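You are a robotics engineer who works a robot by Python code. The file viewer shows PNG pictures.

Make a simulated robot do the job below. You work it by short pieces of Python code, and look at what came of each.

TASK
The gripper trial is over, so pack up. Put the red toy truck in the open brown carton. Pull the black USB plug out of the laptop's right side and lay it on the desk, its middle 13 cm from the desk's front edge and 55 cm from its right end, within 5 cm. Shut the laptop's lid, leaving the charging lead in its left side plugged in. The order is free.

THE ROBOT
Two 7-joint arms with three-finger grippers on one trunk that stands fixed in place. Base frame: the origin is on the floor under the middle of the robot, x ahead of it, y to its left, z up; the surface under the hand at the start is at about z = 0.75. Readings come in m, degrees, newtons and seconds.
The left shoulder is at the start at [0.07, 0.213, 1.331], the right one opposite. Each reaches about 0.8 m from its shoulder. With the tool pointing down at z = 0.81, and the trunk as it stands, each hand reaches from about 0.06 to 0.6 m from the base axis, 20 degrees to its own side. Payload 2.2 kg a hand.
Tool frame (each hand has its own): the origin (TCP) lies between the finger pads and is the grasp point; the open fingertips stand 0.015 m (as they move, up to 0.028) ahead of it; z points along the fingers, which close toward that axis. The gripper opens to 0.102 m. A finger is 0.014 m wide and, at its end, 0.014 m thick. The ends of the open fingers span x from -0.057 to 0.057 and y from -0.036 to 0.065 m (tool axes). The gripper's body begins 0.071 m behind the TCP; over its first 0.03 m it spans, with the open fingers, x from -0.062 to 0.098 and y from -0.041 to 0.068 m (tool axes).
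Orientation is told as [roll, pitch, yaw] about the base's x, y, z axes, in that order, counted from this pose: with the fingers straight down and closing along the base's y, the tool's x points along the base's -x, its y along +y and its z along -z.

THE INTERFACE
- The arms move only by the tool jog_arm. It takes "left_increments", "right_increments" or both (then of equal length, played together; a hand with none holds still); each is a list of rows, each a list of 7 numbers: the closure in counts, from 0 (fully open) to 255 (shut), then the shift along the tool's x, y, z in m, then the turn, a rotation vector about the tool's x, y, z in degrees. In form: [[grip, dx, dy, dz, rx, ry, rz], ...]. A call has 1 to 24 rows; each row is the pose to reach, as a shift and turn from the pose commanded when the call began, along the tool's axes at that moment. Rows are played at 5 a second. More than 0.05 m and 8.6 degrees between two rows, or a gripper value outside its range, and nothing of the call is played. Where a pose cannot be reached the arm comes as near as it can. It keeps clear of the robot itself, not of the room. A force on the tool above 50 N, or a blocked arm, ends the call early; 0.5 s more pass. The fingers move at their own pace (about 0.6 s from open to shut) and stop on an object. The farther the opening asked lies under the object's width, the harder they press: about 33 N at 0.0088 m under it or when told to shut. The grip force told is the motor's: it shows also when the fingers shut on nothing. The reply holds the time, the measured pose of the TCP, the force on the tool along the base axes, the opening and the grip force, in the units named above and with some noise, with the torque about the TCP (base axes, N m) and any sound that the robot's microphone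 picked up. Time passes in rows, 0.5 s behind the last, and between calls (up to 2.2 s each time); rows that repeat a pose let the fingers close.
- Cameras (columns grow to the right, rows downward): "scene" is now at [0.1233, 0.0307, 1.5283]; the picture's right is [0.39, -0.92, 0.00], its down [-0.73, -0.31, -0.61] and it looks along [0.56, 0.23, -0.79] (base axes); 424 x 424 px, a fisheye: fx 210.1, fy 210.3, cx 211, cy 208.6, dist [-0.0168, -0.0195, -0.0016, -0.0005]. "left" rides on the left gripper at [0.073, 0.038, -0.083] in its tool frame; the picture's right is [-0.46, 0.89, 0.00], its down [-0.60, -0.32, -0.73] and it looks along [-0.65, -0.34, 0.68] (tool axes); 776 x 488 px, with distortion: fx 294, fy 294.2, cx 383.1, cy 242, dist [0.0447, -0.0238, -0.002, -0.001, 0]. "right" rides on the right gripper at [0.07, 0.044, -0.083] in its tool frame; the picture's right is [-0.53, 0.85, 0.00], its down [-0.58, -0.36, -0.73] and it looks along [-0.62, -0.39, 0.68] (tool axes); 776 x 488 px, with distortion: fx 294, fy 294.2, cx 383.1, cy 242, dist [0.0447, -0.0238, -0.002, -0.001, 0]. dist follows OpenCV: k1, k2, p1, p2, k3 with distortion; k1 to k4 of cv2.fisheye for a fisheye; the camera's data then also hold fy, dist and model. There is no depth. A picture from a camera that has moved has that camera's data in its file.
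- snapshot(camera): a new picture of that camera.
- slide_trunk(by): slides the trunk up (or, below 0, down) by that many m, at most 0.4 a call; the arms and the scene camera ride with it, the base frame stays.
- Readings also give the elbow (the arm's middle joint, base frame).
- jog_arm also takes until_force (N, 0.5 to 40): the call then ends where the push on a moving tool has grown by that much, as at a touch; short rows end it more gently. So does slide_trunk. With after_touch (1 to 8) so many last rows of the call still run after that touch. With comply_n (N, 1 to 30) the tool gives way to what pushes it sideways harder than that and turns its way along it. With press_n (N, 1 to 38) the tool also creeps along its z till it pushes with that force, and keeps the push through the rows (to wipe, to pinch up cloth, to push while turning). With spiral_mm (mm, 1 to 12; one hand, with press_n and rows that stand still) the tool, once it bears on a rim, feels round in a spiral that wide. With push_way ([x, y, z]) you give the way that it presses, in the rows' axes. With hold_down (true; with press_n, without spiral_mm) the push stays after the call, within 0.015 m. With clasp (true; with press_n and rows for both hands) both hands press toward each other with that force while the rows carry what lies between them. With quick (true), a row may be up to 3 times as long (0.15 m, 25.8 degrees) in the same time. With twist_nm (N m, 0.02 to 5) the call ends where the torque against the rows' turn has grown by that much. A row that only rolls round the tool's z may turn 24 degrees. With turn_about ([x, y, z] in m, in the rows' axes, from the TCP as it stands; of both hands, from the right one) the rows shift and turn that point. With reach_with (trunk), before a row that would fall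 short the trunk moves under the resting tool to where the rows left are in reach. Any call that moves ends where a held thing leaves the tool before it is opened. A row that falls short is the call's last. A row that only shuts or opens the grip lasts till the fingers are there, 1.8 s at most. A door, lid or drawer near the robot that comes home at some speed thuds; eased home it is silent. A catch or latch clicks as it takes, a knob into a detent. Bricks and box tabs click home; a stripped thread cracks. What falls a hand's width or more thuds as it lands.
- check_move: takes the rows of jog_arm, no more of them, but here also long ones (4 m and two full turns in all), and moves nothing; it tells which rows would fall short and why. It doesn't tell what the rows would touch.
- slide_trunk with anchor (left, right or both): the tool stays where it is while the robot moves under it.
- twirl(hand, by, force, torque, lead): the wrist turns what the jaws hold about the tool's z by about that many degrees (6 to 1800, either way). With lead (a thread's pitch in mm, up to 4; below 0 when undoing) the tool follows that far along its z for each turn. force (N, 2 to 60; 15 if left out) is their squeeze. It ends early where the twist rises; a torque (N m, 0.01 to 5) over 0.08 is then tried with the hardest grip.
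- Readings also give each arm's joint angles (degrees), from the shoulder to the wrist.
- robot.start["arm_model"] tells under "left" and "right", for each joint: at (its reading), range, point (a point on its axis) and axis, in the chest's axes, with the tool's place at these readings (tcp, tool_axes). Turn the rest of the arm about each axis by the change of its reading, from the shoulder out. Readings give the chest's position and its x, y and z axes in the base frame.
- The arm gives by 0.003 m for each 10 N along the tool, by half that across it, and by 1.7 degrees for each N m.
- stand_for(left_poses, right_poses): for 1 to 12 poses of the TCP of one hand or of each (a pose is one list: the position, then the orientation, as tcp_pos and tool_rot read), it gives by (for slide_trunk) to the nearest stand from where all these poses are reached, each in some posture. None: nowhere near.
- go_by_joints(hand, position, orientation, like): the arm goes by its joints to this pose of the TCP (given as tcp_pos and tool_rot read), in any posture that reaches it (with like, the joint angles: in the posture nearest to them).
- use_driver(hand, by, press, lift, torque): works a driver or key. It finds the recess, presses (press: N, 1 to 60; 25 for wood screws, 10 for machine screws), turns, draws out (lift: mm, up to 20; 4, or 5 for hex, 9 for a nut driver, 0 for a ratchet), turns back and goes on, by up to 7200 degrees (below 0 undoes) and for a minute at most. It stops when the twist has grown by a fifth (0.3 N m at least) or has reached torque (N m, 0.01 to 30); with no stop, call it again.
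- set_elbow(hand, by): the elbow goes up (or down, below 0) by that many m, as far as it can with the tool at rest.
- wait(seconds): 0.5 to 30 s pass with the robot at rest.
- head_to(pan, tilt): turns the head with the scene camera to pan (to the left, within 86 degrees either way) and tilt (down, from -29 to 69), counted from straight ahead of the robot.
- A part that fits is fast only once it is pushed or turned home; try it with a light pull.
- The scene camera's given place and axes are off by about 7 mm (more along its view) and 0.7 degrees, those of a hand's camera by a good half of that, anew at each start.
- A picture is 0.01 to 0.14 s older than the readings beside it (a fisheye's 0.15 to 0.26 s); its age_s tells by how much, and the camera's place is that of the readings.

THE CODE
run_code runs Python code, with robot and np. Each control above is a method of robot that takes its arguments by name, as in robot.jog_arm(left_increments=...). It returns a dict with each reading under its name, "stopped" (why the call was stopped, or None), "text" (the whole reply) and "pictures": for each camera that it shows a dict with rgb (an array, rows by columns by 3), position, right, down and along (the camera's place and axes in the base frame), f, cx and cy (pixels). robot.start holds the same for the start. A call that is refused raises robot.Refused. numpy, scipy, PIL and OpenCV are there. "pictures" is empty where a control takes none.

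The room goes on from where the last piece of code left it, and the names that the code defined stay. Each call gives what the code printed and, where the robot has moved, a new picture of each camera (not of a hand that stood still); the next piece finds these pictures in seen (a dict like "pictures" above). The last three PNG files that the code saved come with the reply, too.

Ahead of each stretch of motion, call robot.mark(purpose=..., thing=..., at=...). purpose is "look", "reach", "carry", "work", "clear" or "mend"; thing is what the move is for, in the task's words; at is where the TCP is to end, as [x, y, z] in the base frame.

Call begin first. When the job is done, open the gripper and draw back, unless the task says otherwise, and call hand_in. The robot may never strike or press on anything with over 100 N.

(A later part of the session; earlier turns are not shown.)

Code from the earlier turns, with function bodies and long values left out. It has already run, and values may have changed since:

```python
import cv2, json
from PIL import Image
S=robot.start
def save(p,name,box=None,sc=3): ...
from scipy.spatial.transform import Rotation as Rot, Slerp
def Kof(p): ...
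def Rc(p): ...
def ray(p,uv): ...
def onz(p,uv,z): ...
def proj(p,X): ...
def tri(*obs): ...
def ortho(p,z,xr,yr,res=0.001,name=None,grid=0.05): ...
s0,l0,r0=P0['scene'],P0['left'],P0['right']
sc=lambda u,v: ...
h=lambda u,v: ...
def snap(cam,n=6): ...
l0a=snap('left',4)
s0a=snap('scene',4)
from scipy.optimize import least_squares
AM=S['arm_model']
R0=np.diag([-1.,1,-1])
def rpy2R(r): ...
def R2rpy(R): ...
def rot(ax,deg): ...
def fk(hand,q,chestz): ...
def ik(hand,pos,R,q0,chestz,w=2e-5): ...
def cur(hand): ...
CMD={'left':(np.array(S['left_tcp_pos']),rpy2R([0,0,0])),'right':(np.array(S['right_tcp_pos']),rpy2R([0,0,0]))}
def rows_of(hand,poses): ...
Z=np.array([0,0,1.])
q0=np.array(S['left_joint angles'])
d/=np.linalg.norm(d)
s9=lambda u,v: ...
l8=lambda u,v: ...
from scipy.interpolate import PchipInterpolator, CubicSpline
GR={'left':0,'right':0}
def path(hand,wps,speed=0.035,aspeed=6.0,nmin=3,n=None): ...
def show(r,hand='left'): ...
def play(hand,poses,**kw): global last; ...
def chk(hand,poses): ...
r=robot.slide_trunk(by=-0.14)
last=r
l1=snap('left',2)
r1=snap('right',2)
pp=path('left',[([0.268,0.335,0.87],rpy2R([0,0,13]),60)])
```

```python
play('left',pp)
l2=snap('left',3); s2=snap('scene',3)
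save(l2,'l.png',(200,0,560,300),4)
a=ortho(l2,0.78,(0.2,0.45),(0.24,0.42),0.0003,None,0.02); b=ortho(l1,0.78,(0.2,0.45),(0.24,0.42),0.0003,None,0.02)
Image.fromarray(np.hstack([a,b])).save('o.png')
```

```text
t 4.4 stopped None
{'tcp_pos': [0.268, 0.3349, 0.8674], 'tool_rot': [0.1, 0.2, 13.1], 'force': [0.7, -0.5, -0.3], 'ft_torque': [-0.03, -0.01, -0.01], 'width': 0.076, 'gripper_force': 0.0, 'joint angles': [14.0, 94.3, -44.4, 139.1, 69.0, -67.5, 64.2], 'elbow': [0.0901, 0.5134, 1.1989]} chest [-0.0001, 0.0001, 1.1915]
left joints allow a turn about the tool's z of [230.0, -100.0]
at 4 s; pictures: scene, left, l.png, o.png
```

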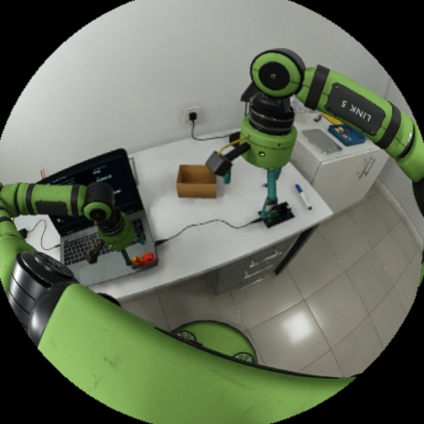

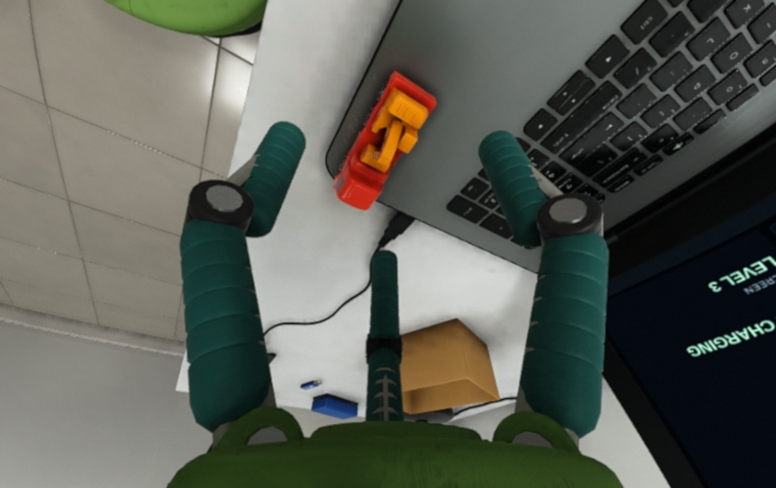

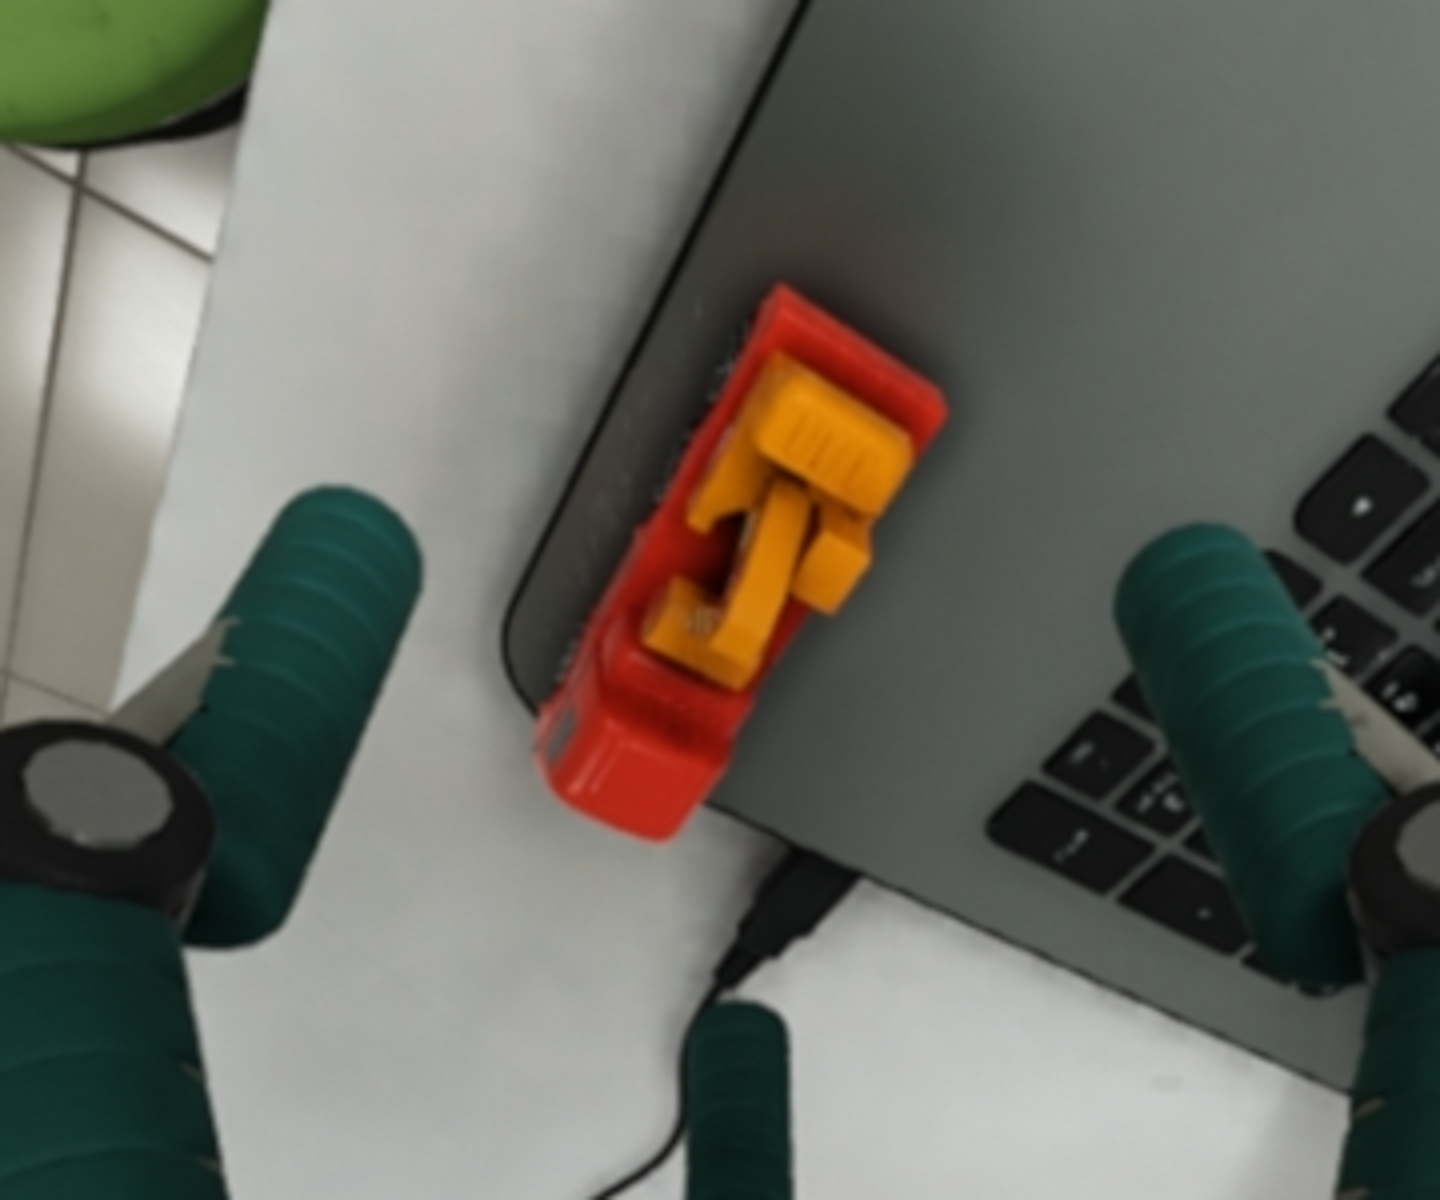

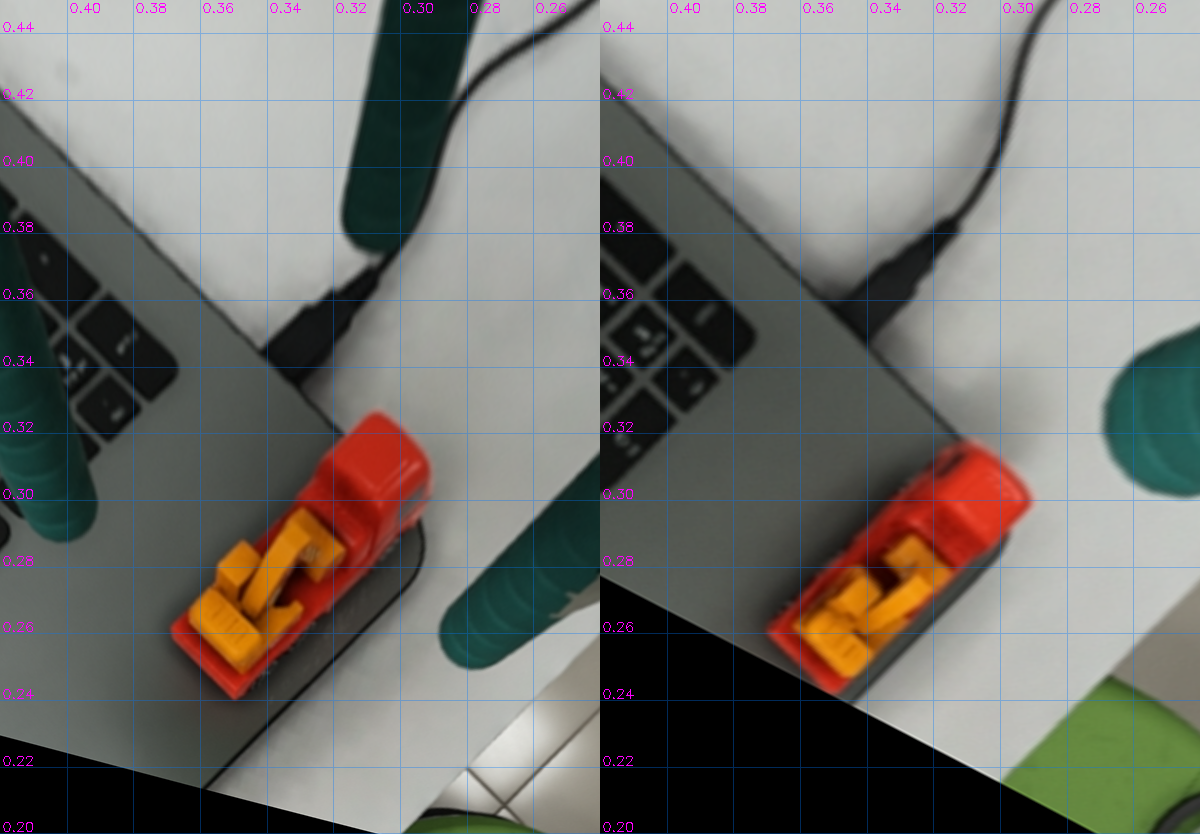

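```python
def patch(p,z,xr,yr,res=0.0005):
    xs=np.arange(xr[1],xr[0],-res);ys=np.arange(yr[1],yr[0],-res)
    X,Y=np.meshgrid(xs,ys,indexing='ij')
    uv=proj(p,np.stack([X,Y,np.full_like(X,z)],-1).reshape(-1,3)).reshape(len(xs),len(ys),2).astype(np.float32)
    return cv2.remap(cv2.cvtColor(p['rgb'],cv2.COLOR_RGB2GRAY),uv[...,0],uv[...,1],cv2.INTER_CUBIC)
for z in (0.76,0.765,0.77,0.775,0.78):
    out=[]
    for pa,pb in ((l2,l1),(l2,l0a),(l1,l0a)):
        A=patch(pa,z,(0.335,0.385),(0.36,0.41));B=patch(pb,z,(0.32,0.40),(0.345,0.425))
        m=cv2.matchTemplate(B,A,cv2.TM_CCOEFF_NORMED);_,mx,_,loc=cv2.minMaxLoc(m)
        out.append((round(mx,2),-(loc[1]-30)*.5,-(loc[0]-30)*.5))
    print(z,out)
def o2w(c,r,z=0.78): return np.array([0.45-r*0.0003,0.42-(c%600)*0.0003,z])
for nm,a,b in (('rear L',(171,630),(767,632)),('rear R',(236,699),(835,697)),('cab FL',(378,412),(972,441)),('relief end',(378,270),(955,220)),('exc',(236,563),(853,590))):
    print(nm,tri((l2,proj(l2,o2w(*a))[0]),(l1,proj(l1,o2w(*b))[0])))
save(l2,'l.png',(160,90,640,400),3)
save(l1,'o.png',(160,90,640,400),3)
```

```text
0.76 [(0.94, -2.5, -1.0), (0.93, -6.0, 1.0), (0.99, -3.5, 2.0)]
0.765 [(0.95, 0.5, 1.0), (0.94, -2.5, 2.5), (0.98, -3.0, 1.5)]
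0.77 [(0.96, 3.5, 3.0), (0.93, 1.0, 4.0), (0.98, -2.5, 1.0)]
0.775 [(0.96, 6.5, 4.5), (0.92, 4.5, 5.5), (0.98, -2.0, 1.0)]
0.78 [(0.96, 10.0, 6.5), (0.92, 8.5, 7.0), (0.97, -1.5, 0.5)]
rear L (array([0.2608, 0.3692, 0.7792]), [0.0006, 0.0006])
rear R (array([0.2408, 0.3491, 0.7785]), [0.0001, 0.0001])
cab FL (array([0.3159, 0.3119, 0.7916]), [0.0019, 0.0019])
relief end (array([0.3948, 0.3005, 0.7546]), [0.0014, 0.0014])
exc (array([0.2718, 0.3501, 0.7969]), [0.0002, 0.0002])
at 4 s; pictures: l.png, o.png
```

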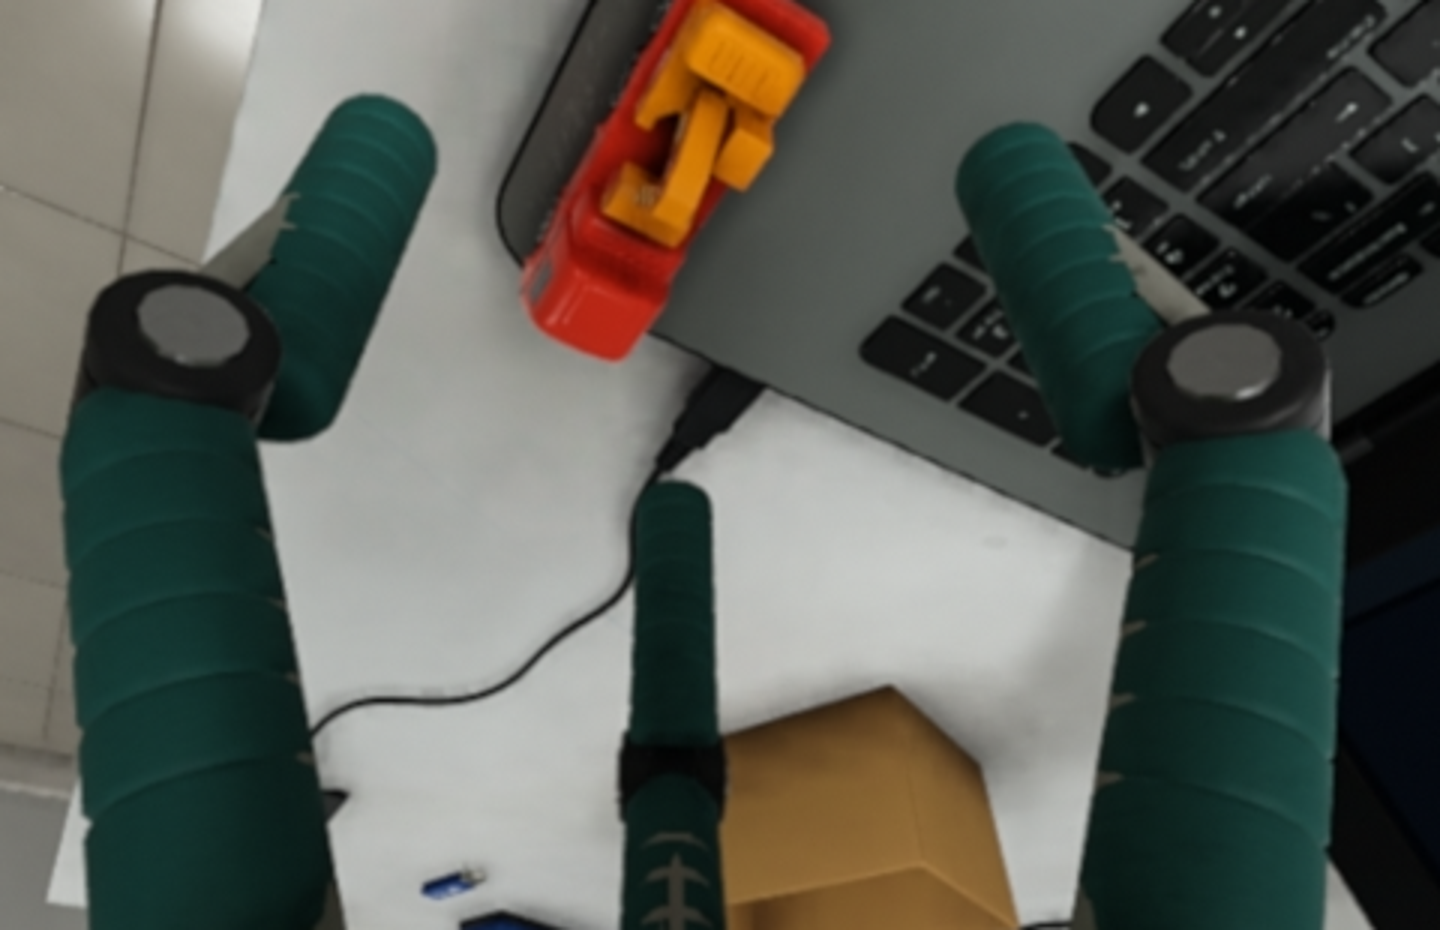

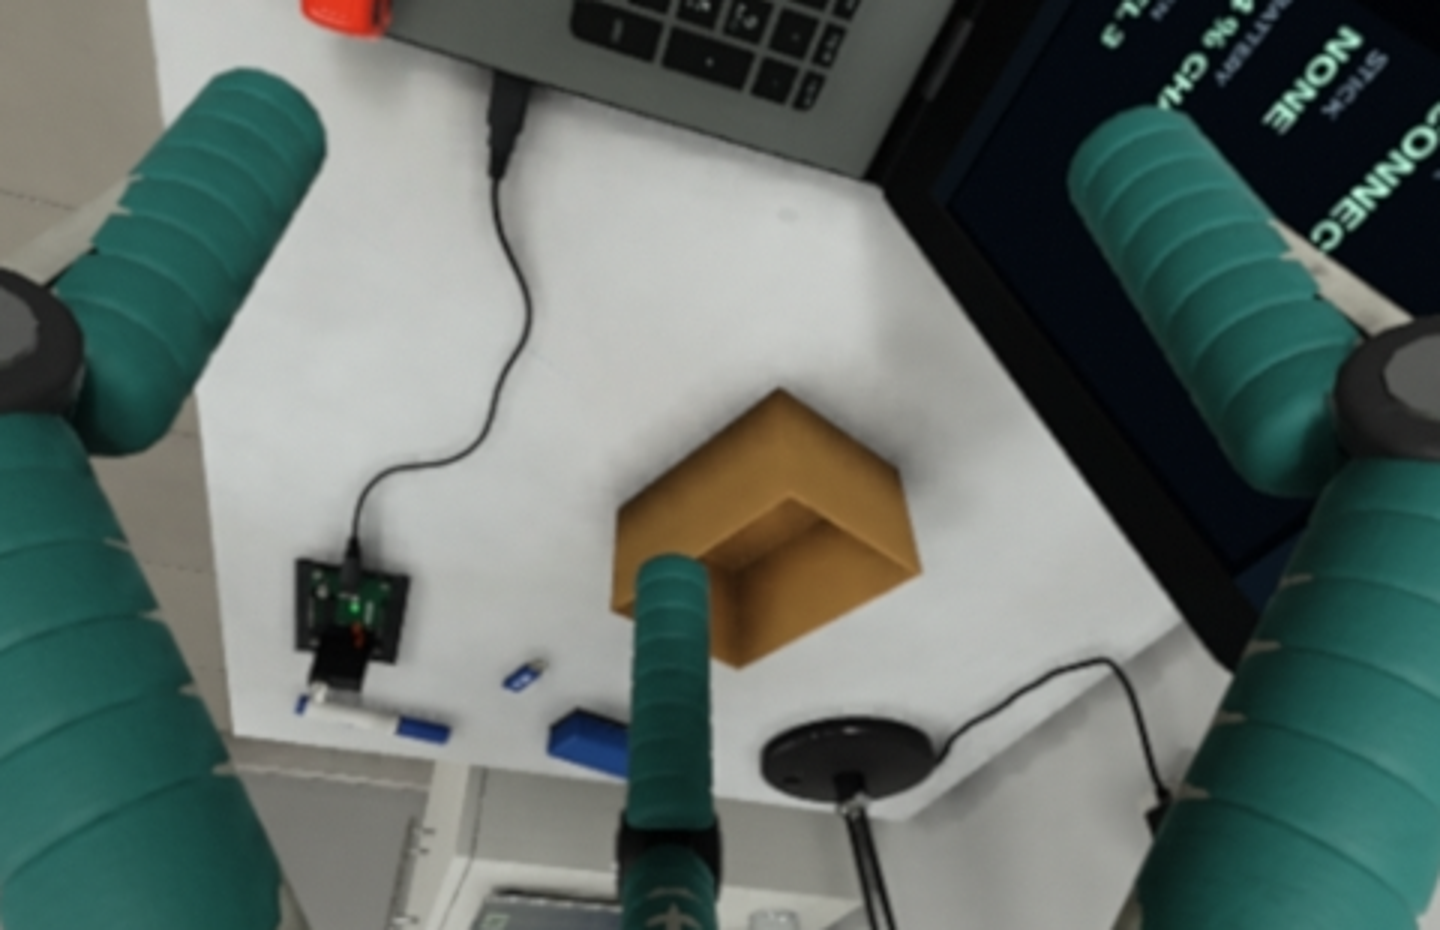

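```python
r=robot.snapshot(camera='left'); print(r.keys()); print(r['text'])
def tealedge(p,boxes):
    im=p['rgb'].astype(float)
    m=((im[...,1]-im[...,0])>0.3*im[...,1])&(im[...,1]>20)&(im[...,2]>0.7*im[...,1])
    m=cv2.morphologyEx(m.astype(np.uint8),cv2.MORPH_CLOSE,np.ones((3,3),np.uint8))
    m4=cv2.GaussianBlur(cv2.resize(m.astype(np.float32),None,fx=4,fy=4,interpolation=cv2.INTER_LINEAR),(0,0),3)>0.5
    cs,_=cv2.findContours(m4.astype(np.uint8),cv2.RETR_EXTERNAL,cv2.CHAIN_APPROX_NONE)
    pts=(np.vstack([c[:,0] for c in cs if len(c)>300])+.5)/4-.5
    return [pts[(pts[:,0]>b[0])&(pts[:,0]<b[2])&(pts[:,1]>b[1])&(pts[:,1]<b[3])][::6] for b in boxes]
e1=tealedge(l1,[(200,105,275,146),(510,118,590,158),(365,268,402,320)])
e2=tealedge(l2,[(250,115,312,152),(472,122,535,162),(365,244,402,300)])
# camera in tool frame
tp,tR=cur('left')
camT={'position':tR.T@(l2['position']-tp),**{k:tR.T@l2[k] for k in('right','down','along')},**{k:l2[k] for k in('f','fy','cx','cy','dist','model')}}
print(camT)
ANG=np.radians([-30,90,210])
def sd_min(o,D,c,ztip,rad,cr):
    t=np.linspace(0.05,0.22,700)[None,:,None];X=o+D[:,None,:]*t
    rr=np.hypot(X[...,0]-c[0],X[...,1]-c[1])-(rad-cr);zz=X[...,2]-(ztip-cr)
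    sd=np.hypot(np.maximum(rr,0),np.maximum(zz,0))+np.minimum(np.maximum(rr,zz),0)-cr
    return sd.min(1)
def fitcam(sets):
    Ds=[[np.array([ray(camT,uv) for uv in e]).reshape(-1,3) for e in E] for E,w in sets]
    def f(x):
        o=camT['position']+x[:3];Rr=Rot.from_rotvec(x[3:6]).as_matrix();res=[]
        for k,(E,w) in enumerate(sets):
            for j in range(3):
                if len(Ds[k][j])==0: continue
                rc=w/2+0.007+x[8]
                res.append(sd_min(o,Ds[k][j]@Rr.T,(rc*np.cos(ANG[j]),rc*np.sin(ANG[j])),x[9+k],x[6],x[7])/0.0005)
        res+= [x[:3]/0.003,x[3:6]/0.005,[(x[9]-0.0158)/0.0005,x[8]/0.001]]
        return np.concatenate(res)
    s=least_squares(f,np.r_[np.zeros(6),0.007,0.004,0,0.016,[0.024]*(len(sets)-1)],loss='soft_l1',diff_step=None,x_scale=0.001)
    print(s.x*1000,np.std(s.fun)); return s.x
xc=fitcam([(e1,0.0999),(e2,0.076)])
```

```text
dict_keys(['stopped', 'text', 'taken', 'pictures'])
taken
{'position': array([ 0.073 ,  0.0399, -0.0834]), 'right': array([-0.4652,  0.8852, -0.0007]), 'down': array([-0.6032, -0.3176, -0.7316]), 'along': array([-0.6478, -0.34  ,  0.6818]), 'f': 294.0, 'fy': 294.2, 'cx': 383.1, 'cy': 242.0, 'dist': array([ 0.0447, -0.0238, -0.002 , -0.001 ,  0.    ]), 'model': 'radial'}
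[ -3.4005  -8.648    5.5577 -13.827   -9.0113  -6.8369   6.2828   1.7371  -1.244   15.7299  22.4424] 2.804309573401682
at 4 s; pictures: none, as the robot has not moved
```

```python
def overlay(p,E,w,ztip,x=None,box=(190,100,610,340),sc=3.5):
    im=np.array(Image.fromarray(p['rgb']).crop(box).resize((int((box[2]-box[0])*sc),int((box[3]-box[1])*sc)),Image.BICUBIC))
    T=lambda uv:tuple(int(round(a)) for a in ((uv[0]-box[0]+.5)*sc-.5,(uv[1]-box[1]+.5)*sc-.5))
    for e in E:
        for uv in e: cv2.circle(im,T(uv),1,(255,0,0),-1)
    c=dict(camT)
    if x is not None:
        c['position']=c['position']+x[:3];Rr=Rot.from_rotvec(x[3:6]).as_matrix()
        for k in('right','down','along'): c[k]=Rr@c[k]
    for a in ANG:
        rc=w/2+0.007
        for z in (ztip-0.001,ztip-0.02):
            th=np.linspace(0,2*np.pi,40)
            X=np.stack([rc*np.cos(a)+0.007*np.cos(th),rc*np.sin(a)+0.007*np.sin(th),np.full(40,z)],1)
            cv2.polylines(im,[np.array([T(u) for u in proj(c,X)])],True,(255,255,0),1)
    return im
Image.fromarray(overlay(l1,e1,0.0999,0.0158)).save('l.png');Image.fromarray(overlay(l2,e2,0.076,0.022)).save('o.png')
```

```text
at 4 s; pictures: l.png, o.png
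```

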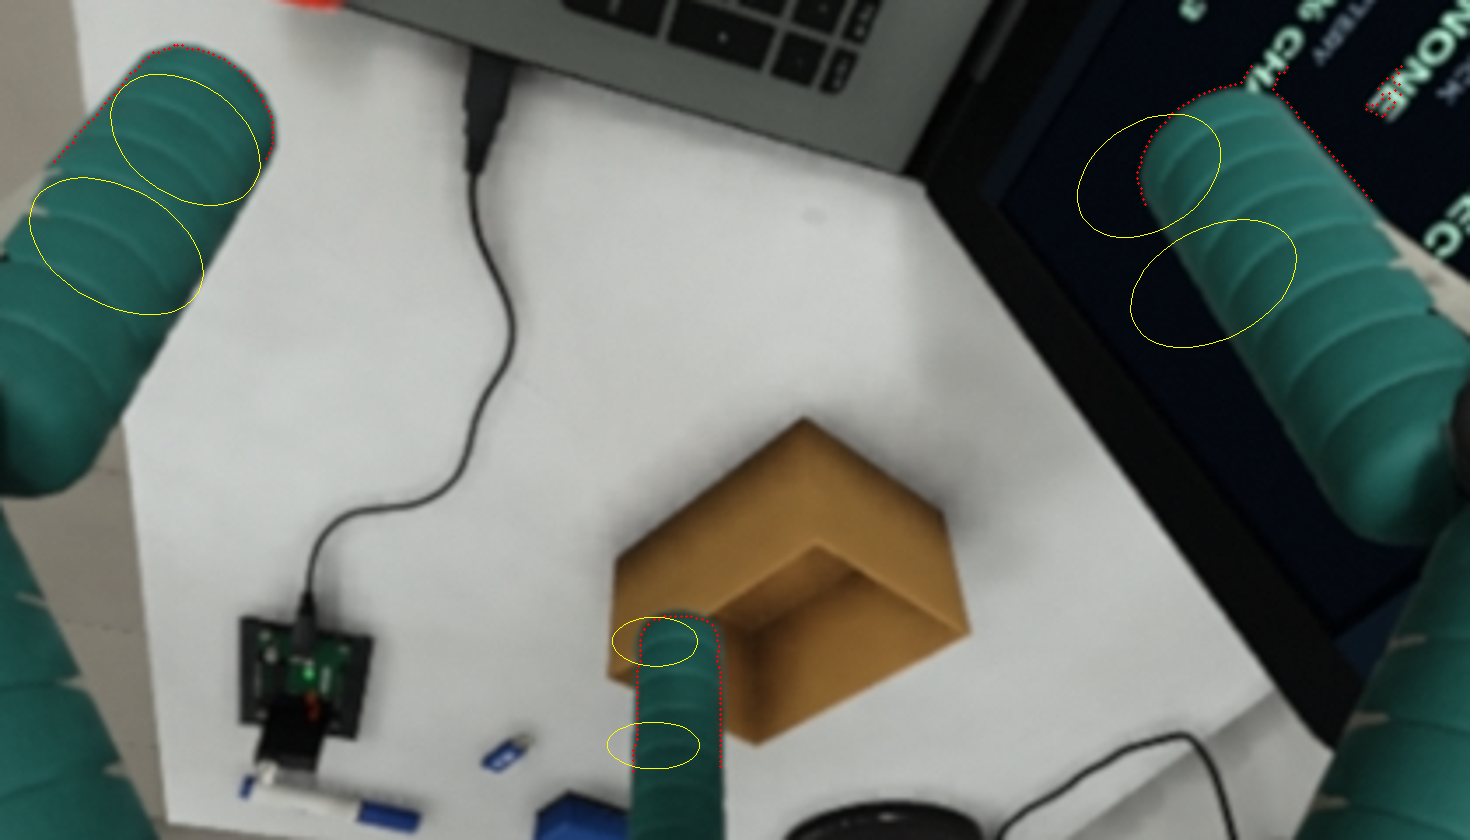

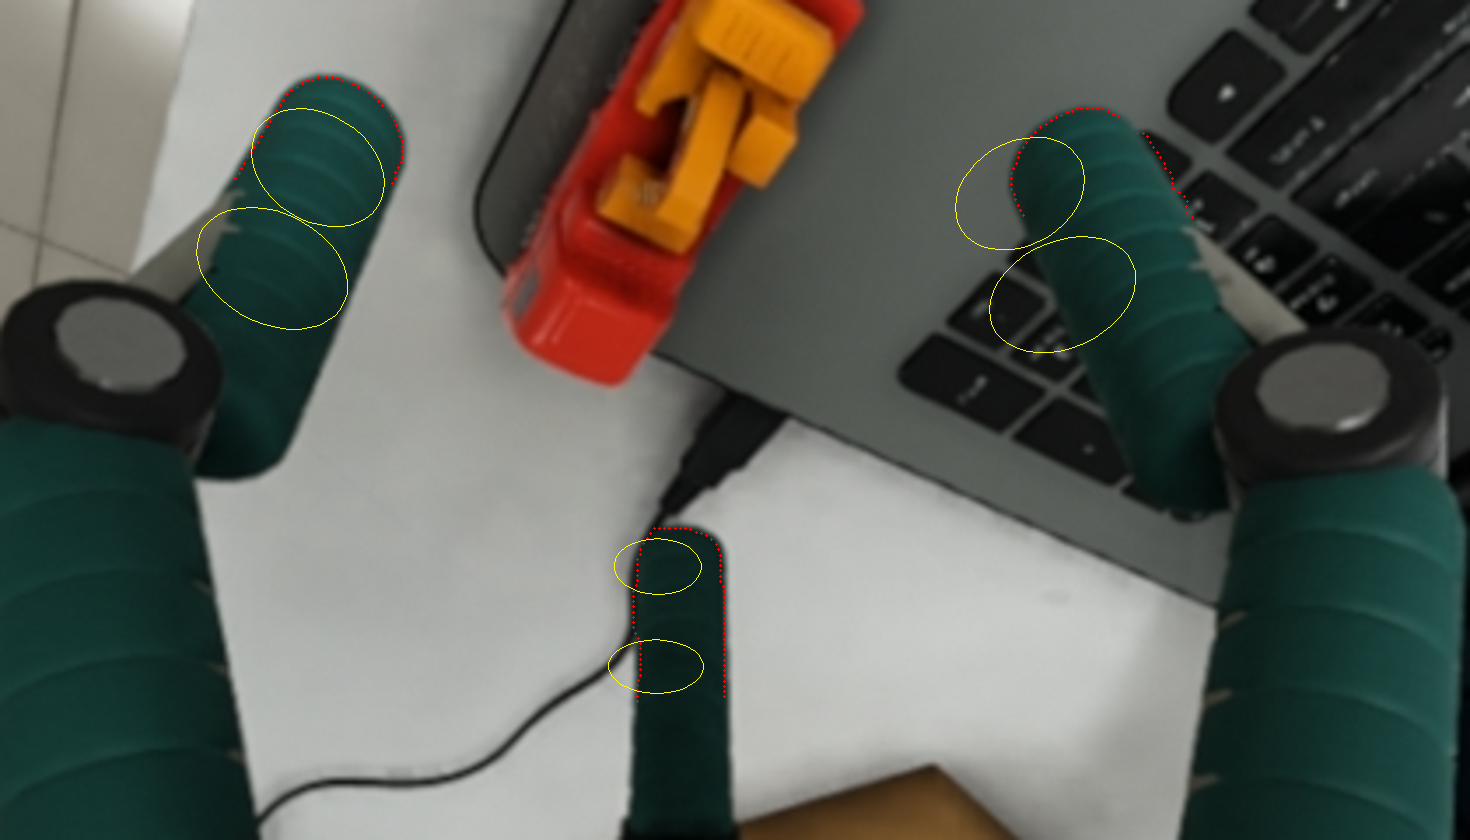

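```python
from scipy.ndimage import map_coordinates, gaussian_filter
def camx(x,base=None):
    c=dict(base or camT);c['position']=c['position']+x[:3];Rr=Rot.from_rotvec(x[3:6]).as_matrix()
    for k in('right','down','along'): c[k]=Rr@c[k]
    return c
def outline(c,a,w,ztip,rad=0.007,cr=0.003,L=0.03):
    rc=w/2+0.007;th=np.linspace(0,2*np.pi,72);X=[]
    for ph in np.linspace(0,np.pi/2,8):
        r_=rad-cr+cr*np.cos(ph);X.append(np.stack([rc*np.cos(a)+r_*np.cos(th),rc*np.sin(a)+r_*np.sin(th),np.full(72,ztip-cr+cr*np.sin(ph))],1))
    X.append(np.stack([rc*np.cos(a)+rad*np.cos(th),rc*np.sin(a)+rad*np.sin(th),np.full(72,ztip-L)],1))
    X=np.vstack(X);uv=proj(c,X);idx=cv2.convexHull(uv.astype(np.float32),returnPoints=False)[:,0]
    out=[];ctr=uv.mean(0)
    for i,j in zip(idx,np.roll(idx,-1)):
        if X[i,2]<ztip-L+1e-6 and X[j,2]<ztip-L+1e-6: continue
        d=uv[j]-uv[i];l=np.linalg.norm(d)
        if l<1e-3: continue
        n=np.array([d[1],-d[0]])/l
        if n@(uv[i]-ctr)<0:n=-n
        for t in np.arange(0,1,1/max(1,int(l/1.5))): out.append((uv[i]+d*t,n,X[i,2]+(X[j,2]-X[i,2])*t))
    return out
def subedges(p,c,w,ztip,rng=4):
    im=gaussian_filter(p['rgb'].astype(float),(0.5,0.5,0))[...,1];E=[]
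    for j,a in enumerate(ANG):
        e=[];prev=None
        for uv,n,z in outline(c,a,w,ztip):
            if prev is not None and np.linalg.norm(uv-prev)<1.4: continue
            prev=uv
            if z<ztip-0.014 and ((j==0 and n[0]<0) or (j==1 and n[0]>0)): continue
            t=np.arange(-rng,rng,0.1);v=map_coordinates(im,[uv[1]+t*n[1],uv[0]+t*n[0]],order=3);g=np.abs(np.gradient(v));k=g.argmax()
            if 2<k<len(t)-3 and g[k]>0.6: e.append(uv+t[k]*n)
        E.append(np.array(e).reshape(-1,2))
    return E
camT['position']=np.array([0.073,0.0383,-0.083])
xc=fitcam([(e1,0.0999),(e2,0.076)])
for it in range(2):
    e1=subedges(l0a,camx(xc),0.0999+2*xc[8],xc[9],4-it);e2=subedges(l2,camx(xc),0.076+2*xc[8],xc[10],4-it)
    xc=fitcam([(e1,0.0999),(e2,0.076)])
Image.fromarray(overlay(l0a,e1,0.0999,xc[9],xc)).save('l.png');Image.fromarray(overlay(l2,e2,0.076,xc[10],xc)).save('o.png')
```

```text
[ -3.5662  -7.16     5.2973 -13.8602  -8.908   -6.8524   6.2701   1.7963  -1.3416  15.7198  22.397 ] 2.7935999375545357
[-1.0089 -3.707   0.4161  2.9178 -4.1946 -4.2319  6.8933  3.8398  0.6202 15.7887 23.3836] 0.714686145111843
[-0.8947 -2.8892 -0.3997  6.9672 -1.4065 -1.8879  6.8889  3.9919  0.9235 15.8102 23.5852] 0.6475844678156562
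at 4 s; pictures: l.png, o.png
```

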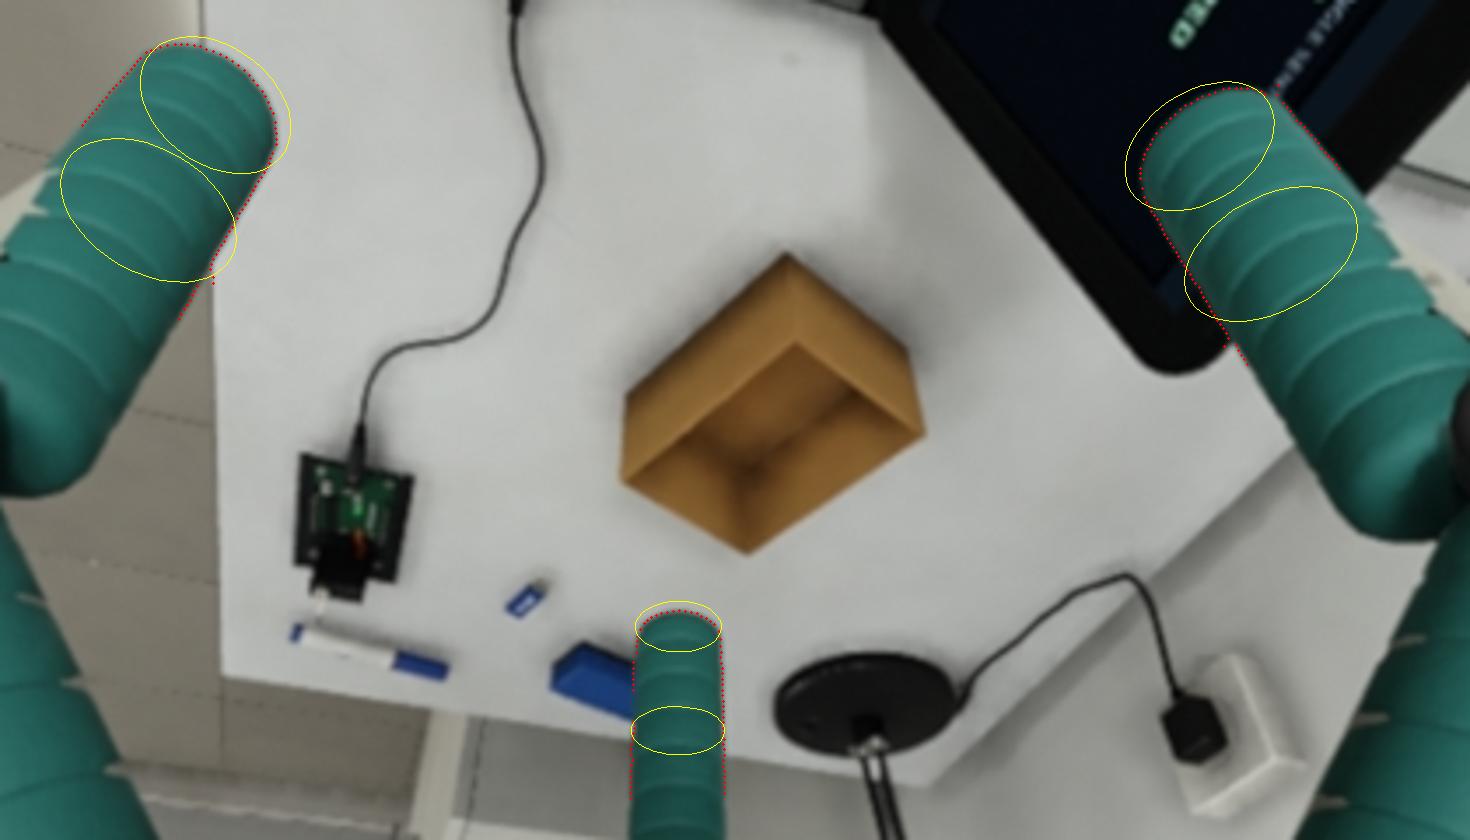

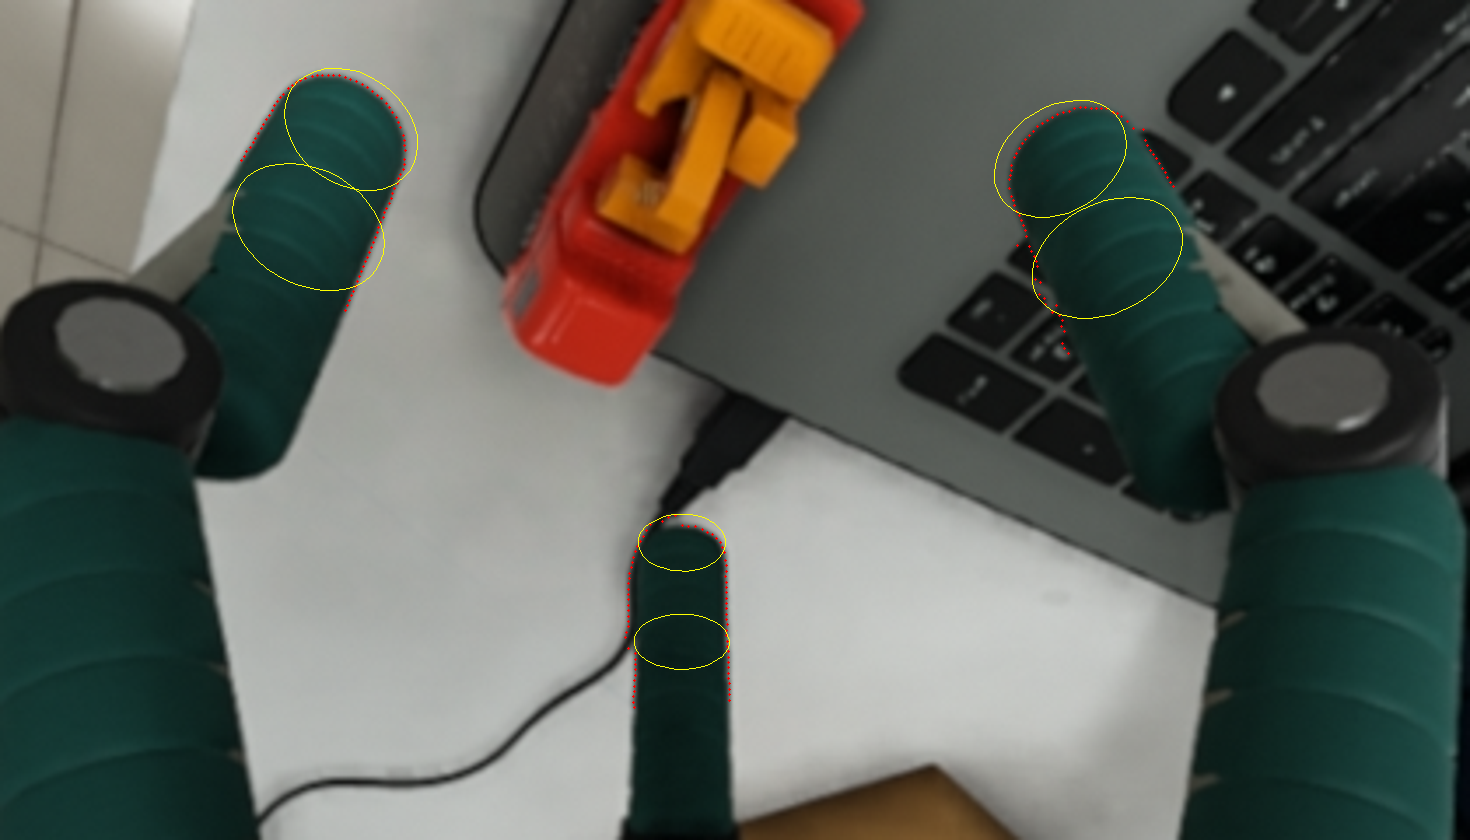

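```python
RcT=Rc(camT)
def toolof(p):
    R=Rc(p)@RcT.T; return p['position']-R@camT['position'],R
def fix(p):
    t,R=toolof(p);c=camx(xc);q=dict(p);q['position']=t+R@c['position']
    for k in('right','down','along'): q[k]=R@c[k]
    return q
print(last['pictures'].keys())
for p in (l0,l0a,l1,l2,seen['left'],snap('left',1),snap('left',1),snap('left',1)):
    t,R=toolof(p);print(t,R2rpy(R))
L0,L1,L2=fix(l0a),fix(l1),fix(l2)
for z in (0.76,0.765,0.77,0.775):
    out=[]
    for pa,pb in ((L2,L1),(L2,L0),(L1,L0)):
        A=patch(pa,z,(0.335,0.385),(0.36,0.41));B=patch(pb,z,(0.32,0.40),(0.345,0.425))
        m=cv2.matchTemplate(B,A,cv2.TM_CCOEFF_NORMED);_,mx,_,loc=cv2.minMaxLoc(m)
        out.append((round(mx,2),-(loc[1]-30)*.5,-(loc[0]-30)*.5))
    print(z,out)
for nm,a,b in (('rear L',(171,630),(767,632)),('rear R',(236,699),(835,697)),('cab FL',(378,412),(972,441)),('relief end',(378,270),(955,220)),('exc',(236,563),(853,590))):
    print(nm,tri((L2,proj(l2,o2w(*a))[0]),(L1,proj(l1,o2w(*b))[0])))
c3=lambda u,v:((u+.5)/3-.5+160,(v+.5)/3-.5+90)
print('spot',tri((L2,c3(994,541)),(L1,c3(787,214))))
print('carton foot',tri((L2,c3(890,685)),(L1,c3(780,388)),(L0,h(831,345))))
```

```text
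dict_keys([])
[0.3183 0.4287 1.1749] [0.059  0.0773 0.0422]
[0.3183 0.4287 1.1749] [0.059  0.0773 0.0422]
[0.3203 0.4288 1.0349] [ 0.0948 -0.01    0.0908]
[0.2677 0.3364 0.8678] [ 0.1  0.2 13.1]
[0.2677 0.3364 0.8678] [ 0.1  0.2 13.1]
[0.2677 0.3364 0.8678] [ 0.1  0.2 13.1]
[0.2677 0.3364 0.8678] [ 0.1  0.2 13.1]
[0.2677 0.3364 0.8678] [ 0.1  0.2 13.1]
0.76 [(0.92, -3.0, -3.0), (0.91, -6.5, -2.0), (0.98, -3.5, 1.0)]
0.765 [(0.93, -0.5, -1.0), (0.92, -3.0, 0.0), (0.98, -3.0, 0.5)]
0.77 [(0.94, 3.0, 1.0), (0.92, 0.5, 1.5), (0.98, -2.5, 0.5)]
0.775 [(0.94, 6.0, 3.0), (0.92, 4.0, 3.0), (0.98, -2.0, 0.0)]
rear L (array([0.262 , 0.3651, 0.7827]), [0.0001, 0.0001])
rear R (array([0.2421, 0.3453, 0.7827]), [0.0006, 0.0006])
cab FL (array([0.317 , 0.3082, 0.7944]), [0.0011, 0.0011])
relief end (array([0.3957, 0.2968, 0.7578]), [0.0007, 0.0007])
exc (array([0.2729, 0.3463, 0.8001]), [0.0004, 0.0004])
spot (array([0.4791, 0.4051, 0.7456]), [0.0001, 0.0001])
carton foot (array([0.5815, 0.3595, 0.7456]), [0.0007, 0.0006, 0.0011])
at 4 s; pictures: none, as the robot has not moved
```

```python
CMD['left']=cur('left')
tg=np.array([0.2842,0.3328,0.799]);Rg=rpy2R([0,0,16])
robot.mark(purpose='reach',thing='red toy truck',at=tg.tolist())
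pp=path('left',[(tg+[-0.001,0,0.035],Rg,62),(tg,Rg,70)],speed=0.02,nmin=5)
pp+=[(tg,Rg,125),(tg,Rg,178)]
play('left',pp)
l3=snap('left',2);save(l3,'l.png',(160,30,640,340),3)
```

```text
t 6.8 stopped None
{'tcp_pos': [0.2839, 0.3349, 0.8007], 'tool_rot': [0.1, -0.1, 15.9], 'force': [0.7, -0.7, 2.5], 'mean force': [0.17, -0.27, 0.35], 'ft_torque': [0.06, -0.04, 0.04], 'width': 0.0362, 'gripper_force': 26.8, 'joint angles': [10.6, 81.7, -47.4, 128.9, 58.6, -68.3, 65.2], 'elbow': [0.0999, 0.5076, 1.1304]} chest [-0.0002, -0.0003, 1.1916]
left joints allow a turn about the tool's z of [240.0, -150.0]
at 7 s; pictures: scene, left, l.png
```

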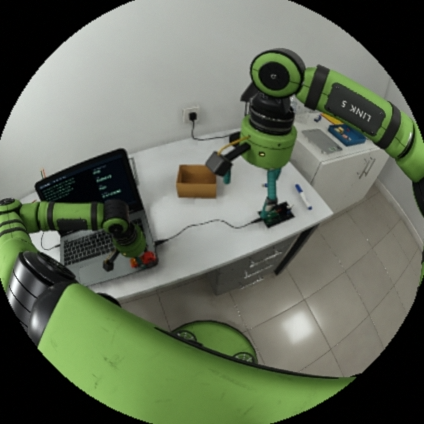

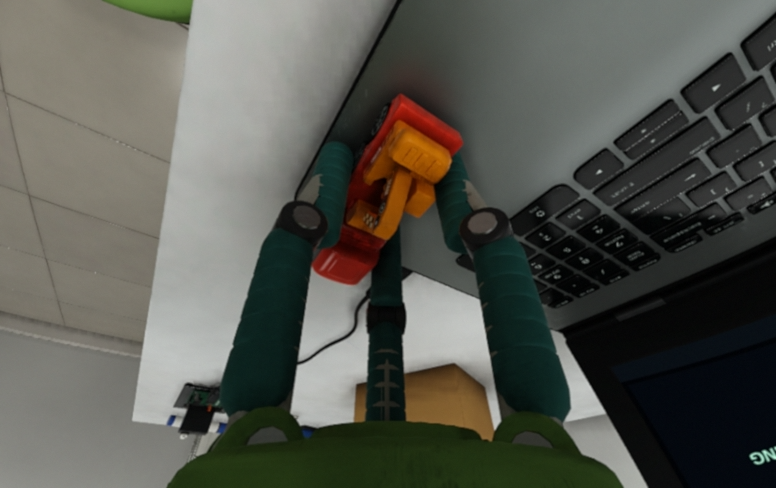

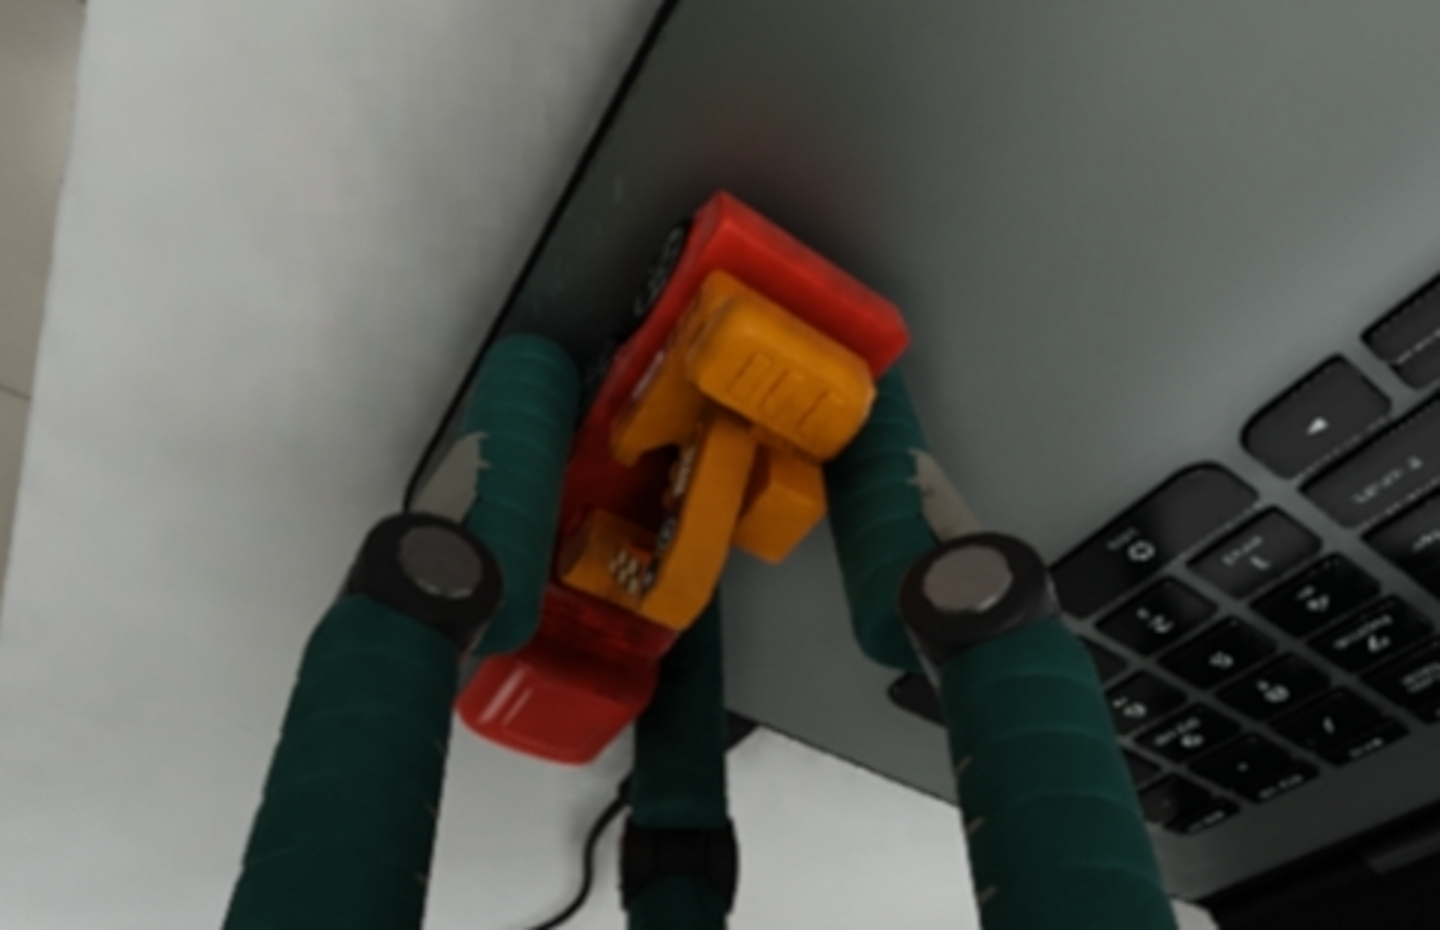

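```python
CMD['left']=(tg+[0,0.0001,0.0026],Rg)
cT=camx(xc)
def onplane(p,uv,n,d):
    D=ray(p,uv);o=p['position'];n=np.array(n);return o+D*(d-n@o)/(n@D)
def fingerpt(uv,j,off):
    a=ANG[j];er=np.array([np.cos(a),np.sin(a),0]);et=np.array([-np.sin(a),np.cos(a),0])*(1 if j==0 else -1)
    X=onplane(cT,uv,et,off);return round(X@er,4),round(X[2],4)
print('knuckle open',fingerpt(h(296,394),0,0.008),fingerpt(h(1291,429),1,0.008))
print('knuckle .076',fingerpt(c3(193,324),0,0.008),fingerpt(c3(1224,361),1,0.008))
c3b=lambda u,v:((u+.5)/3-.5+160,(v+.5)/3-.5+30)
print('knuckle .036',fingerpt(c3b(440,560),0,0.008),fingerpt(c3b(967,579),1,0.008))
print('ring outer',fingerpt(h(215,385),0,0.007),'inner',fingerpt(h(373,410),0,0.007))
print('base pivot',fingerpt(h(535,885),0,0.012),fingerpt(h(1062,888),1,0.012))
print('prox outer',fingerpt(h(215,490),0,0.0),fingerpt(h(320,790),0,0.0), fingerpt(c3b(310,640),0,0),fingerpt(c3b(225,920),0,0))
R0a,R1a=r0,r1
print('NR',tri((L0,h(736,474)),(L1,c3(611,609)),(r0,h(1097,178)),(r1,(588,131))))
print('FR',tri((L0,h(807,517)),(L1,c3(738,670)),(r0,h(1165,255))))
print('FL',tri((L0,h(909,447)),(L1,c3(921,573)),(r0,h(1364,95)),(r1,(761,85))))
print('NL',tri((L0,h(835,393)),(L1,c3(791,497)),(L2,c3(920,865)),(s0,sc(722,428))))
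```

```text
knuckle open (np.float64(0.0647), np.float64(-0.0352)) (np.float64(0.0649), np.float64(-0.0354))
knuckle .076 (np.float64(0.0529), np.float64(-0.0274)) (np.float64(0.053), np.float64(-0.0276))
knuckle .036 (np.float64(0.0332), np.float64(-0.0223)) (np.float64(0.0332), np.float64(-0.0224))
ring outer (np.float64(0.0707), np.float64(-0.0369)) inner (np.float64(0.0586), np.float64(-0.0328))
base pivot (np.float64(0.0308), np.float64(-0.0751)) (np.float64(0.03), np.float64(-0.0748))
prox outer (np.float64(0.0674), np.float64(-0.0437)) (np.float64(0.0473), np.float64(-0.0682)) (np.float64(0.0408), np.float64(-0.03)) (np.float64(0.0394), np.float64(-0.0558))
NR (array([0.6302, 0.2246, 0.8269]), [0.0012, 0.0009, 0.0019, 0.001])
FR (array([0.7272, 0.2631, 0.8288]), [0.001, 0.0002, 0.0011])
FL (array([0.6723, 0.3996, 0.8302]), [0.0008, 0.0004, 0.0005, 0.0005])
NL (array([0.5754, 0.3599, 0.8296]), [0.0009, 0.0024, 0.003, 0.0018])
at 7 s; pictures: none, as the robot has not moved
```

```python
print('lamp base',onz(L0,h(875,600),0.76),'lamp joint/shade',tri((r0,h(1322,765)),(r1,(704,387))))
print('shade left',onz(r1,(606,420),1.05))
Cc=np.array([0.6513,0.3118,0]);ec=np.array([0.927,0.375,0]);gc=np.array([0.375,-0.927,0])
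dd=np.array([np.cos(np.radians(14)),np.sin(np.radians(14)),0])
Rp=rot(np.cross(dd,Z),12)@rpy2R([0,0,-8]);print(R2rpy(Rp))
foot=Cc+0.017*ec-0.003*gc+[0,0,0.753]
tpl=foot-0.033*Rp[:,2];print(tpl)
over=tpl.copy();over[2]=0.895
p0=CMD['left'][0]
pp=path('left',[(p0+[0.003,0,0.04],Rg,178),([0.37,0.325,0.89],rot(np.cross(dd,Z),2)@rpy2R([0,0,10]),178),([0.53,0.318,0.905],rot(np.cross(dd,Z),8)@rpy2R([0,0,-1]),178),(over,Rp,178)],speed=0.038)
print(len(pp));chk('left',pp)
q=np.array(last['left_joint angles'])
for p,R,g in pp:
    q,e=ik('left',p,R,q,1.1916);print(p,q.round(),round(e,4))
```

```text
lamp base [1.0377 0.2407 0.76  ] lamp joint/shade (array([1.0254, 0.2375, 1.0978]), [0.0626, 0.0626])
shade left [1.1032 0.1149 1.05  ]
[  4.5526 -11.1146  -8.4432]
[0.6593 0.3193 0.7853]
15
check: every row is in reach
[0.2846 0.3329 0.8155] [ 11.  84. -46. 131.  61. -69.  66.] 0.0
[0.2868 0.3329 0.8393] [ 13.  86. -45. 133.  65. -70.  65.] 0.0
[0.3014 0.3315 0.861 ] [ 16.  86. -42. 133.  68. -74.  63.] 0.0
[0.3329 0.3282 0.8787] [ 22.  80. -40. 130.  71. -82.  58.] 0.0
[0.3671 0.3252 0.8894] [ 29.  73. -40. 124.  71. -89.  54.] 0.0
[0.3973 0.3233 0.8945] [ 33.  68. -41. 119.  69. -93.  50.] 0.0
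[0.4289 0.3214 0.8988] [ 38.  63. -42. 113.  67. -95.  45.] 0.0
[0.4613 0.3197 0.902 ] [ 43.  58. -43. 107.  65. -97.  40.] 0.0
[0.494  0.3185 0.9041] [ 47.  54. -45. 100.  62. -97.  35.] 0.0
[0.5264 0.318  0.905 ] [ 51.  49. -47.  92.  60. -96.  29.] 0.0
[0.5584 0.318  0.9045] [ 55.  45. -48.  83.  58. -94.  23.] 0.0
[0.5904 0.3181 0.9028] [ 59.  40. -50.  73.  56. -92.  17.] 0.0
[0.6223 0.3185 0.8999] [ 63.  35. -51.  61.  54. -88.  11.] 0.0
[0.647  0.319  0.8968] [ 66.  30. -52.  50.  53. -84.   5.] 0.0
[0.6593 0.3193 0.895 ] [ 68.  27. -53.  43.  53. -82.   1.] 0.0
at 7 s; pictures: scene
```

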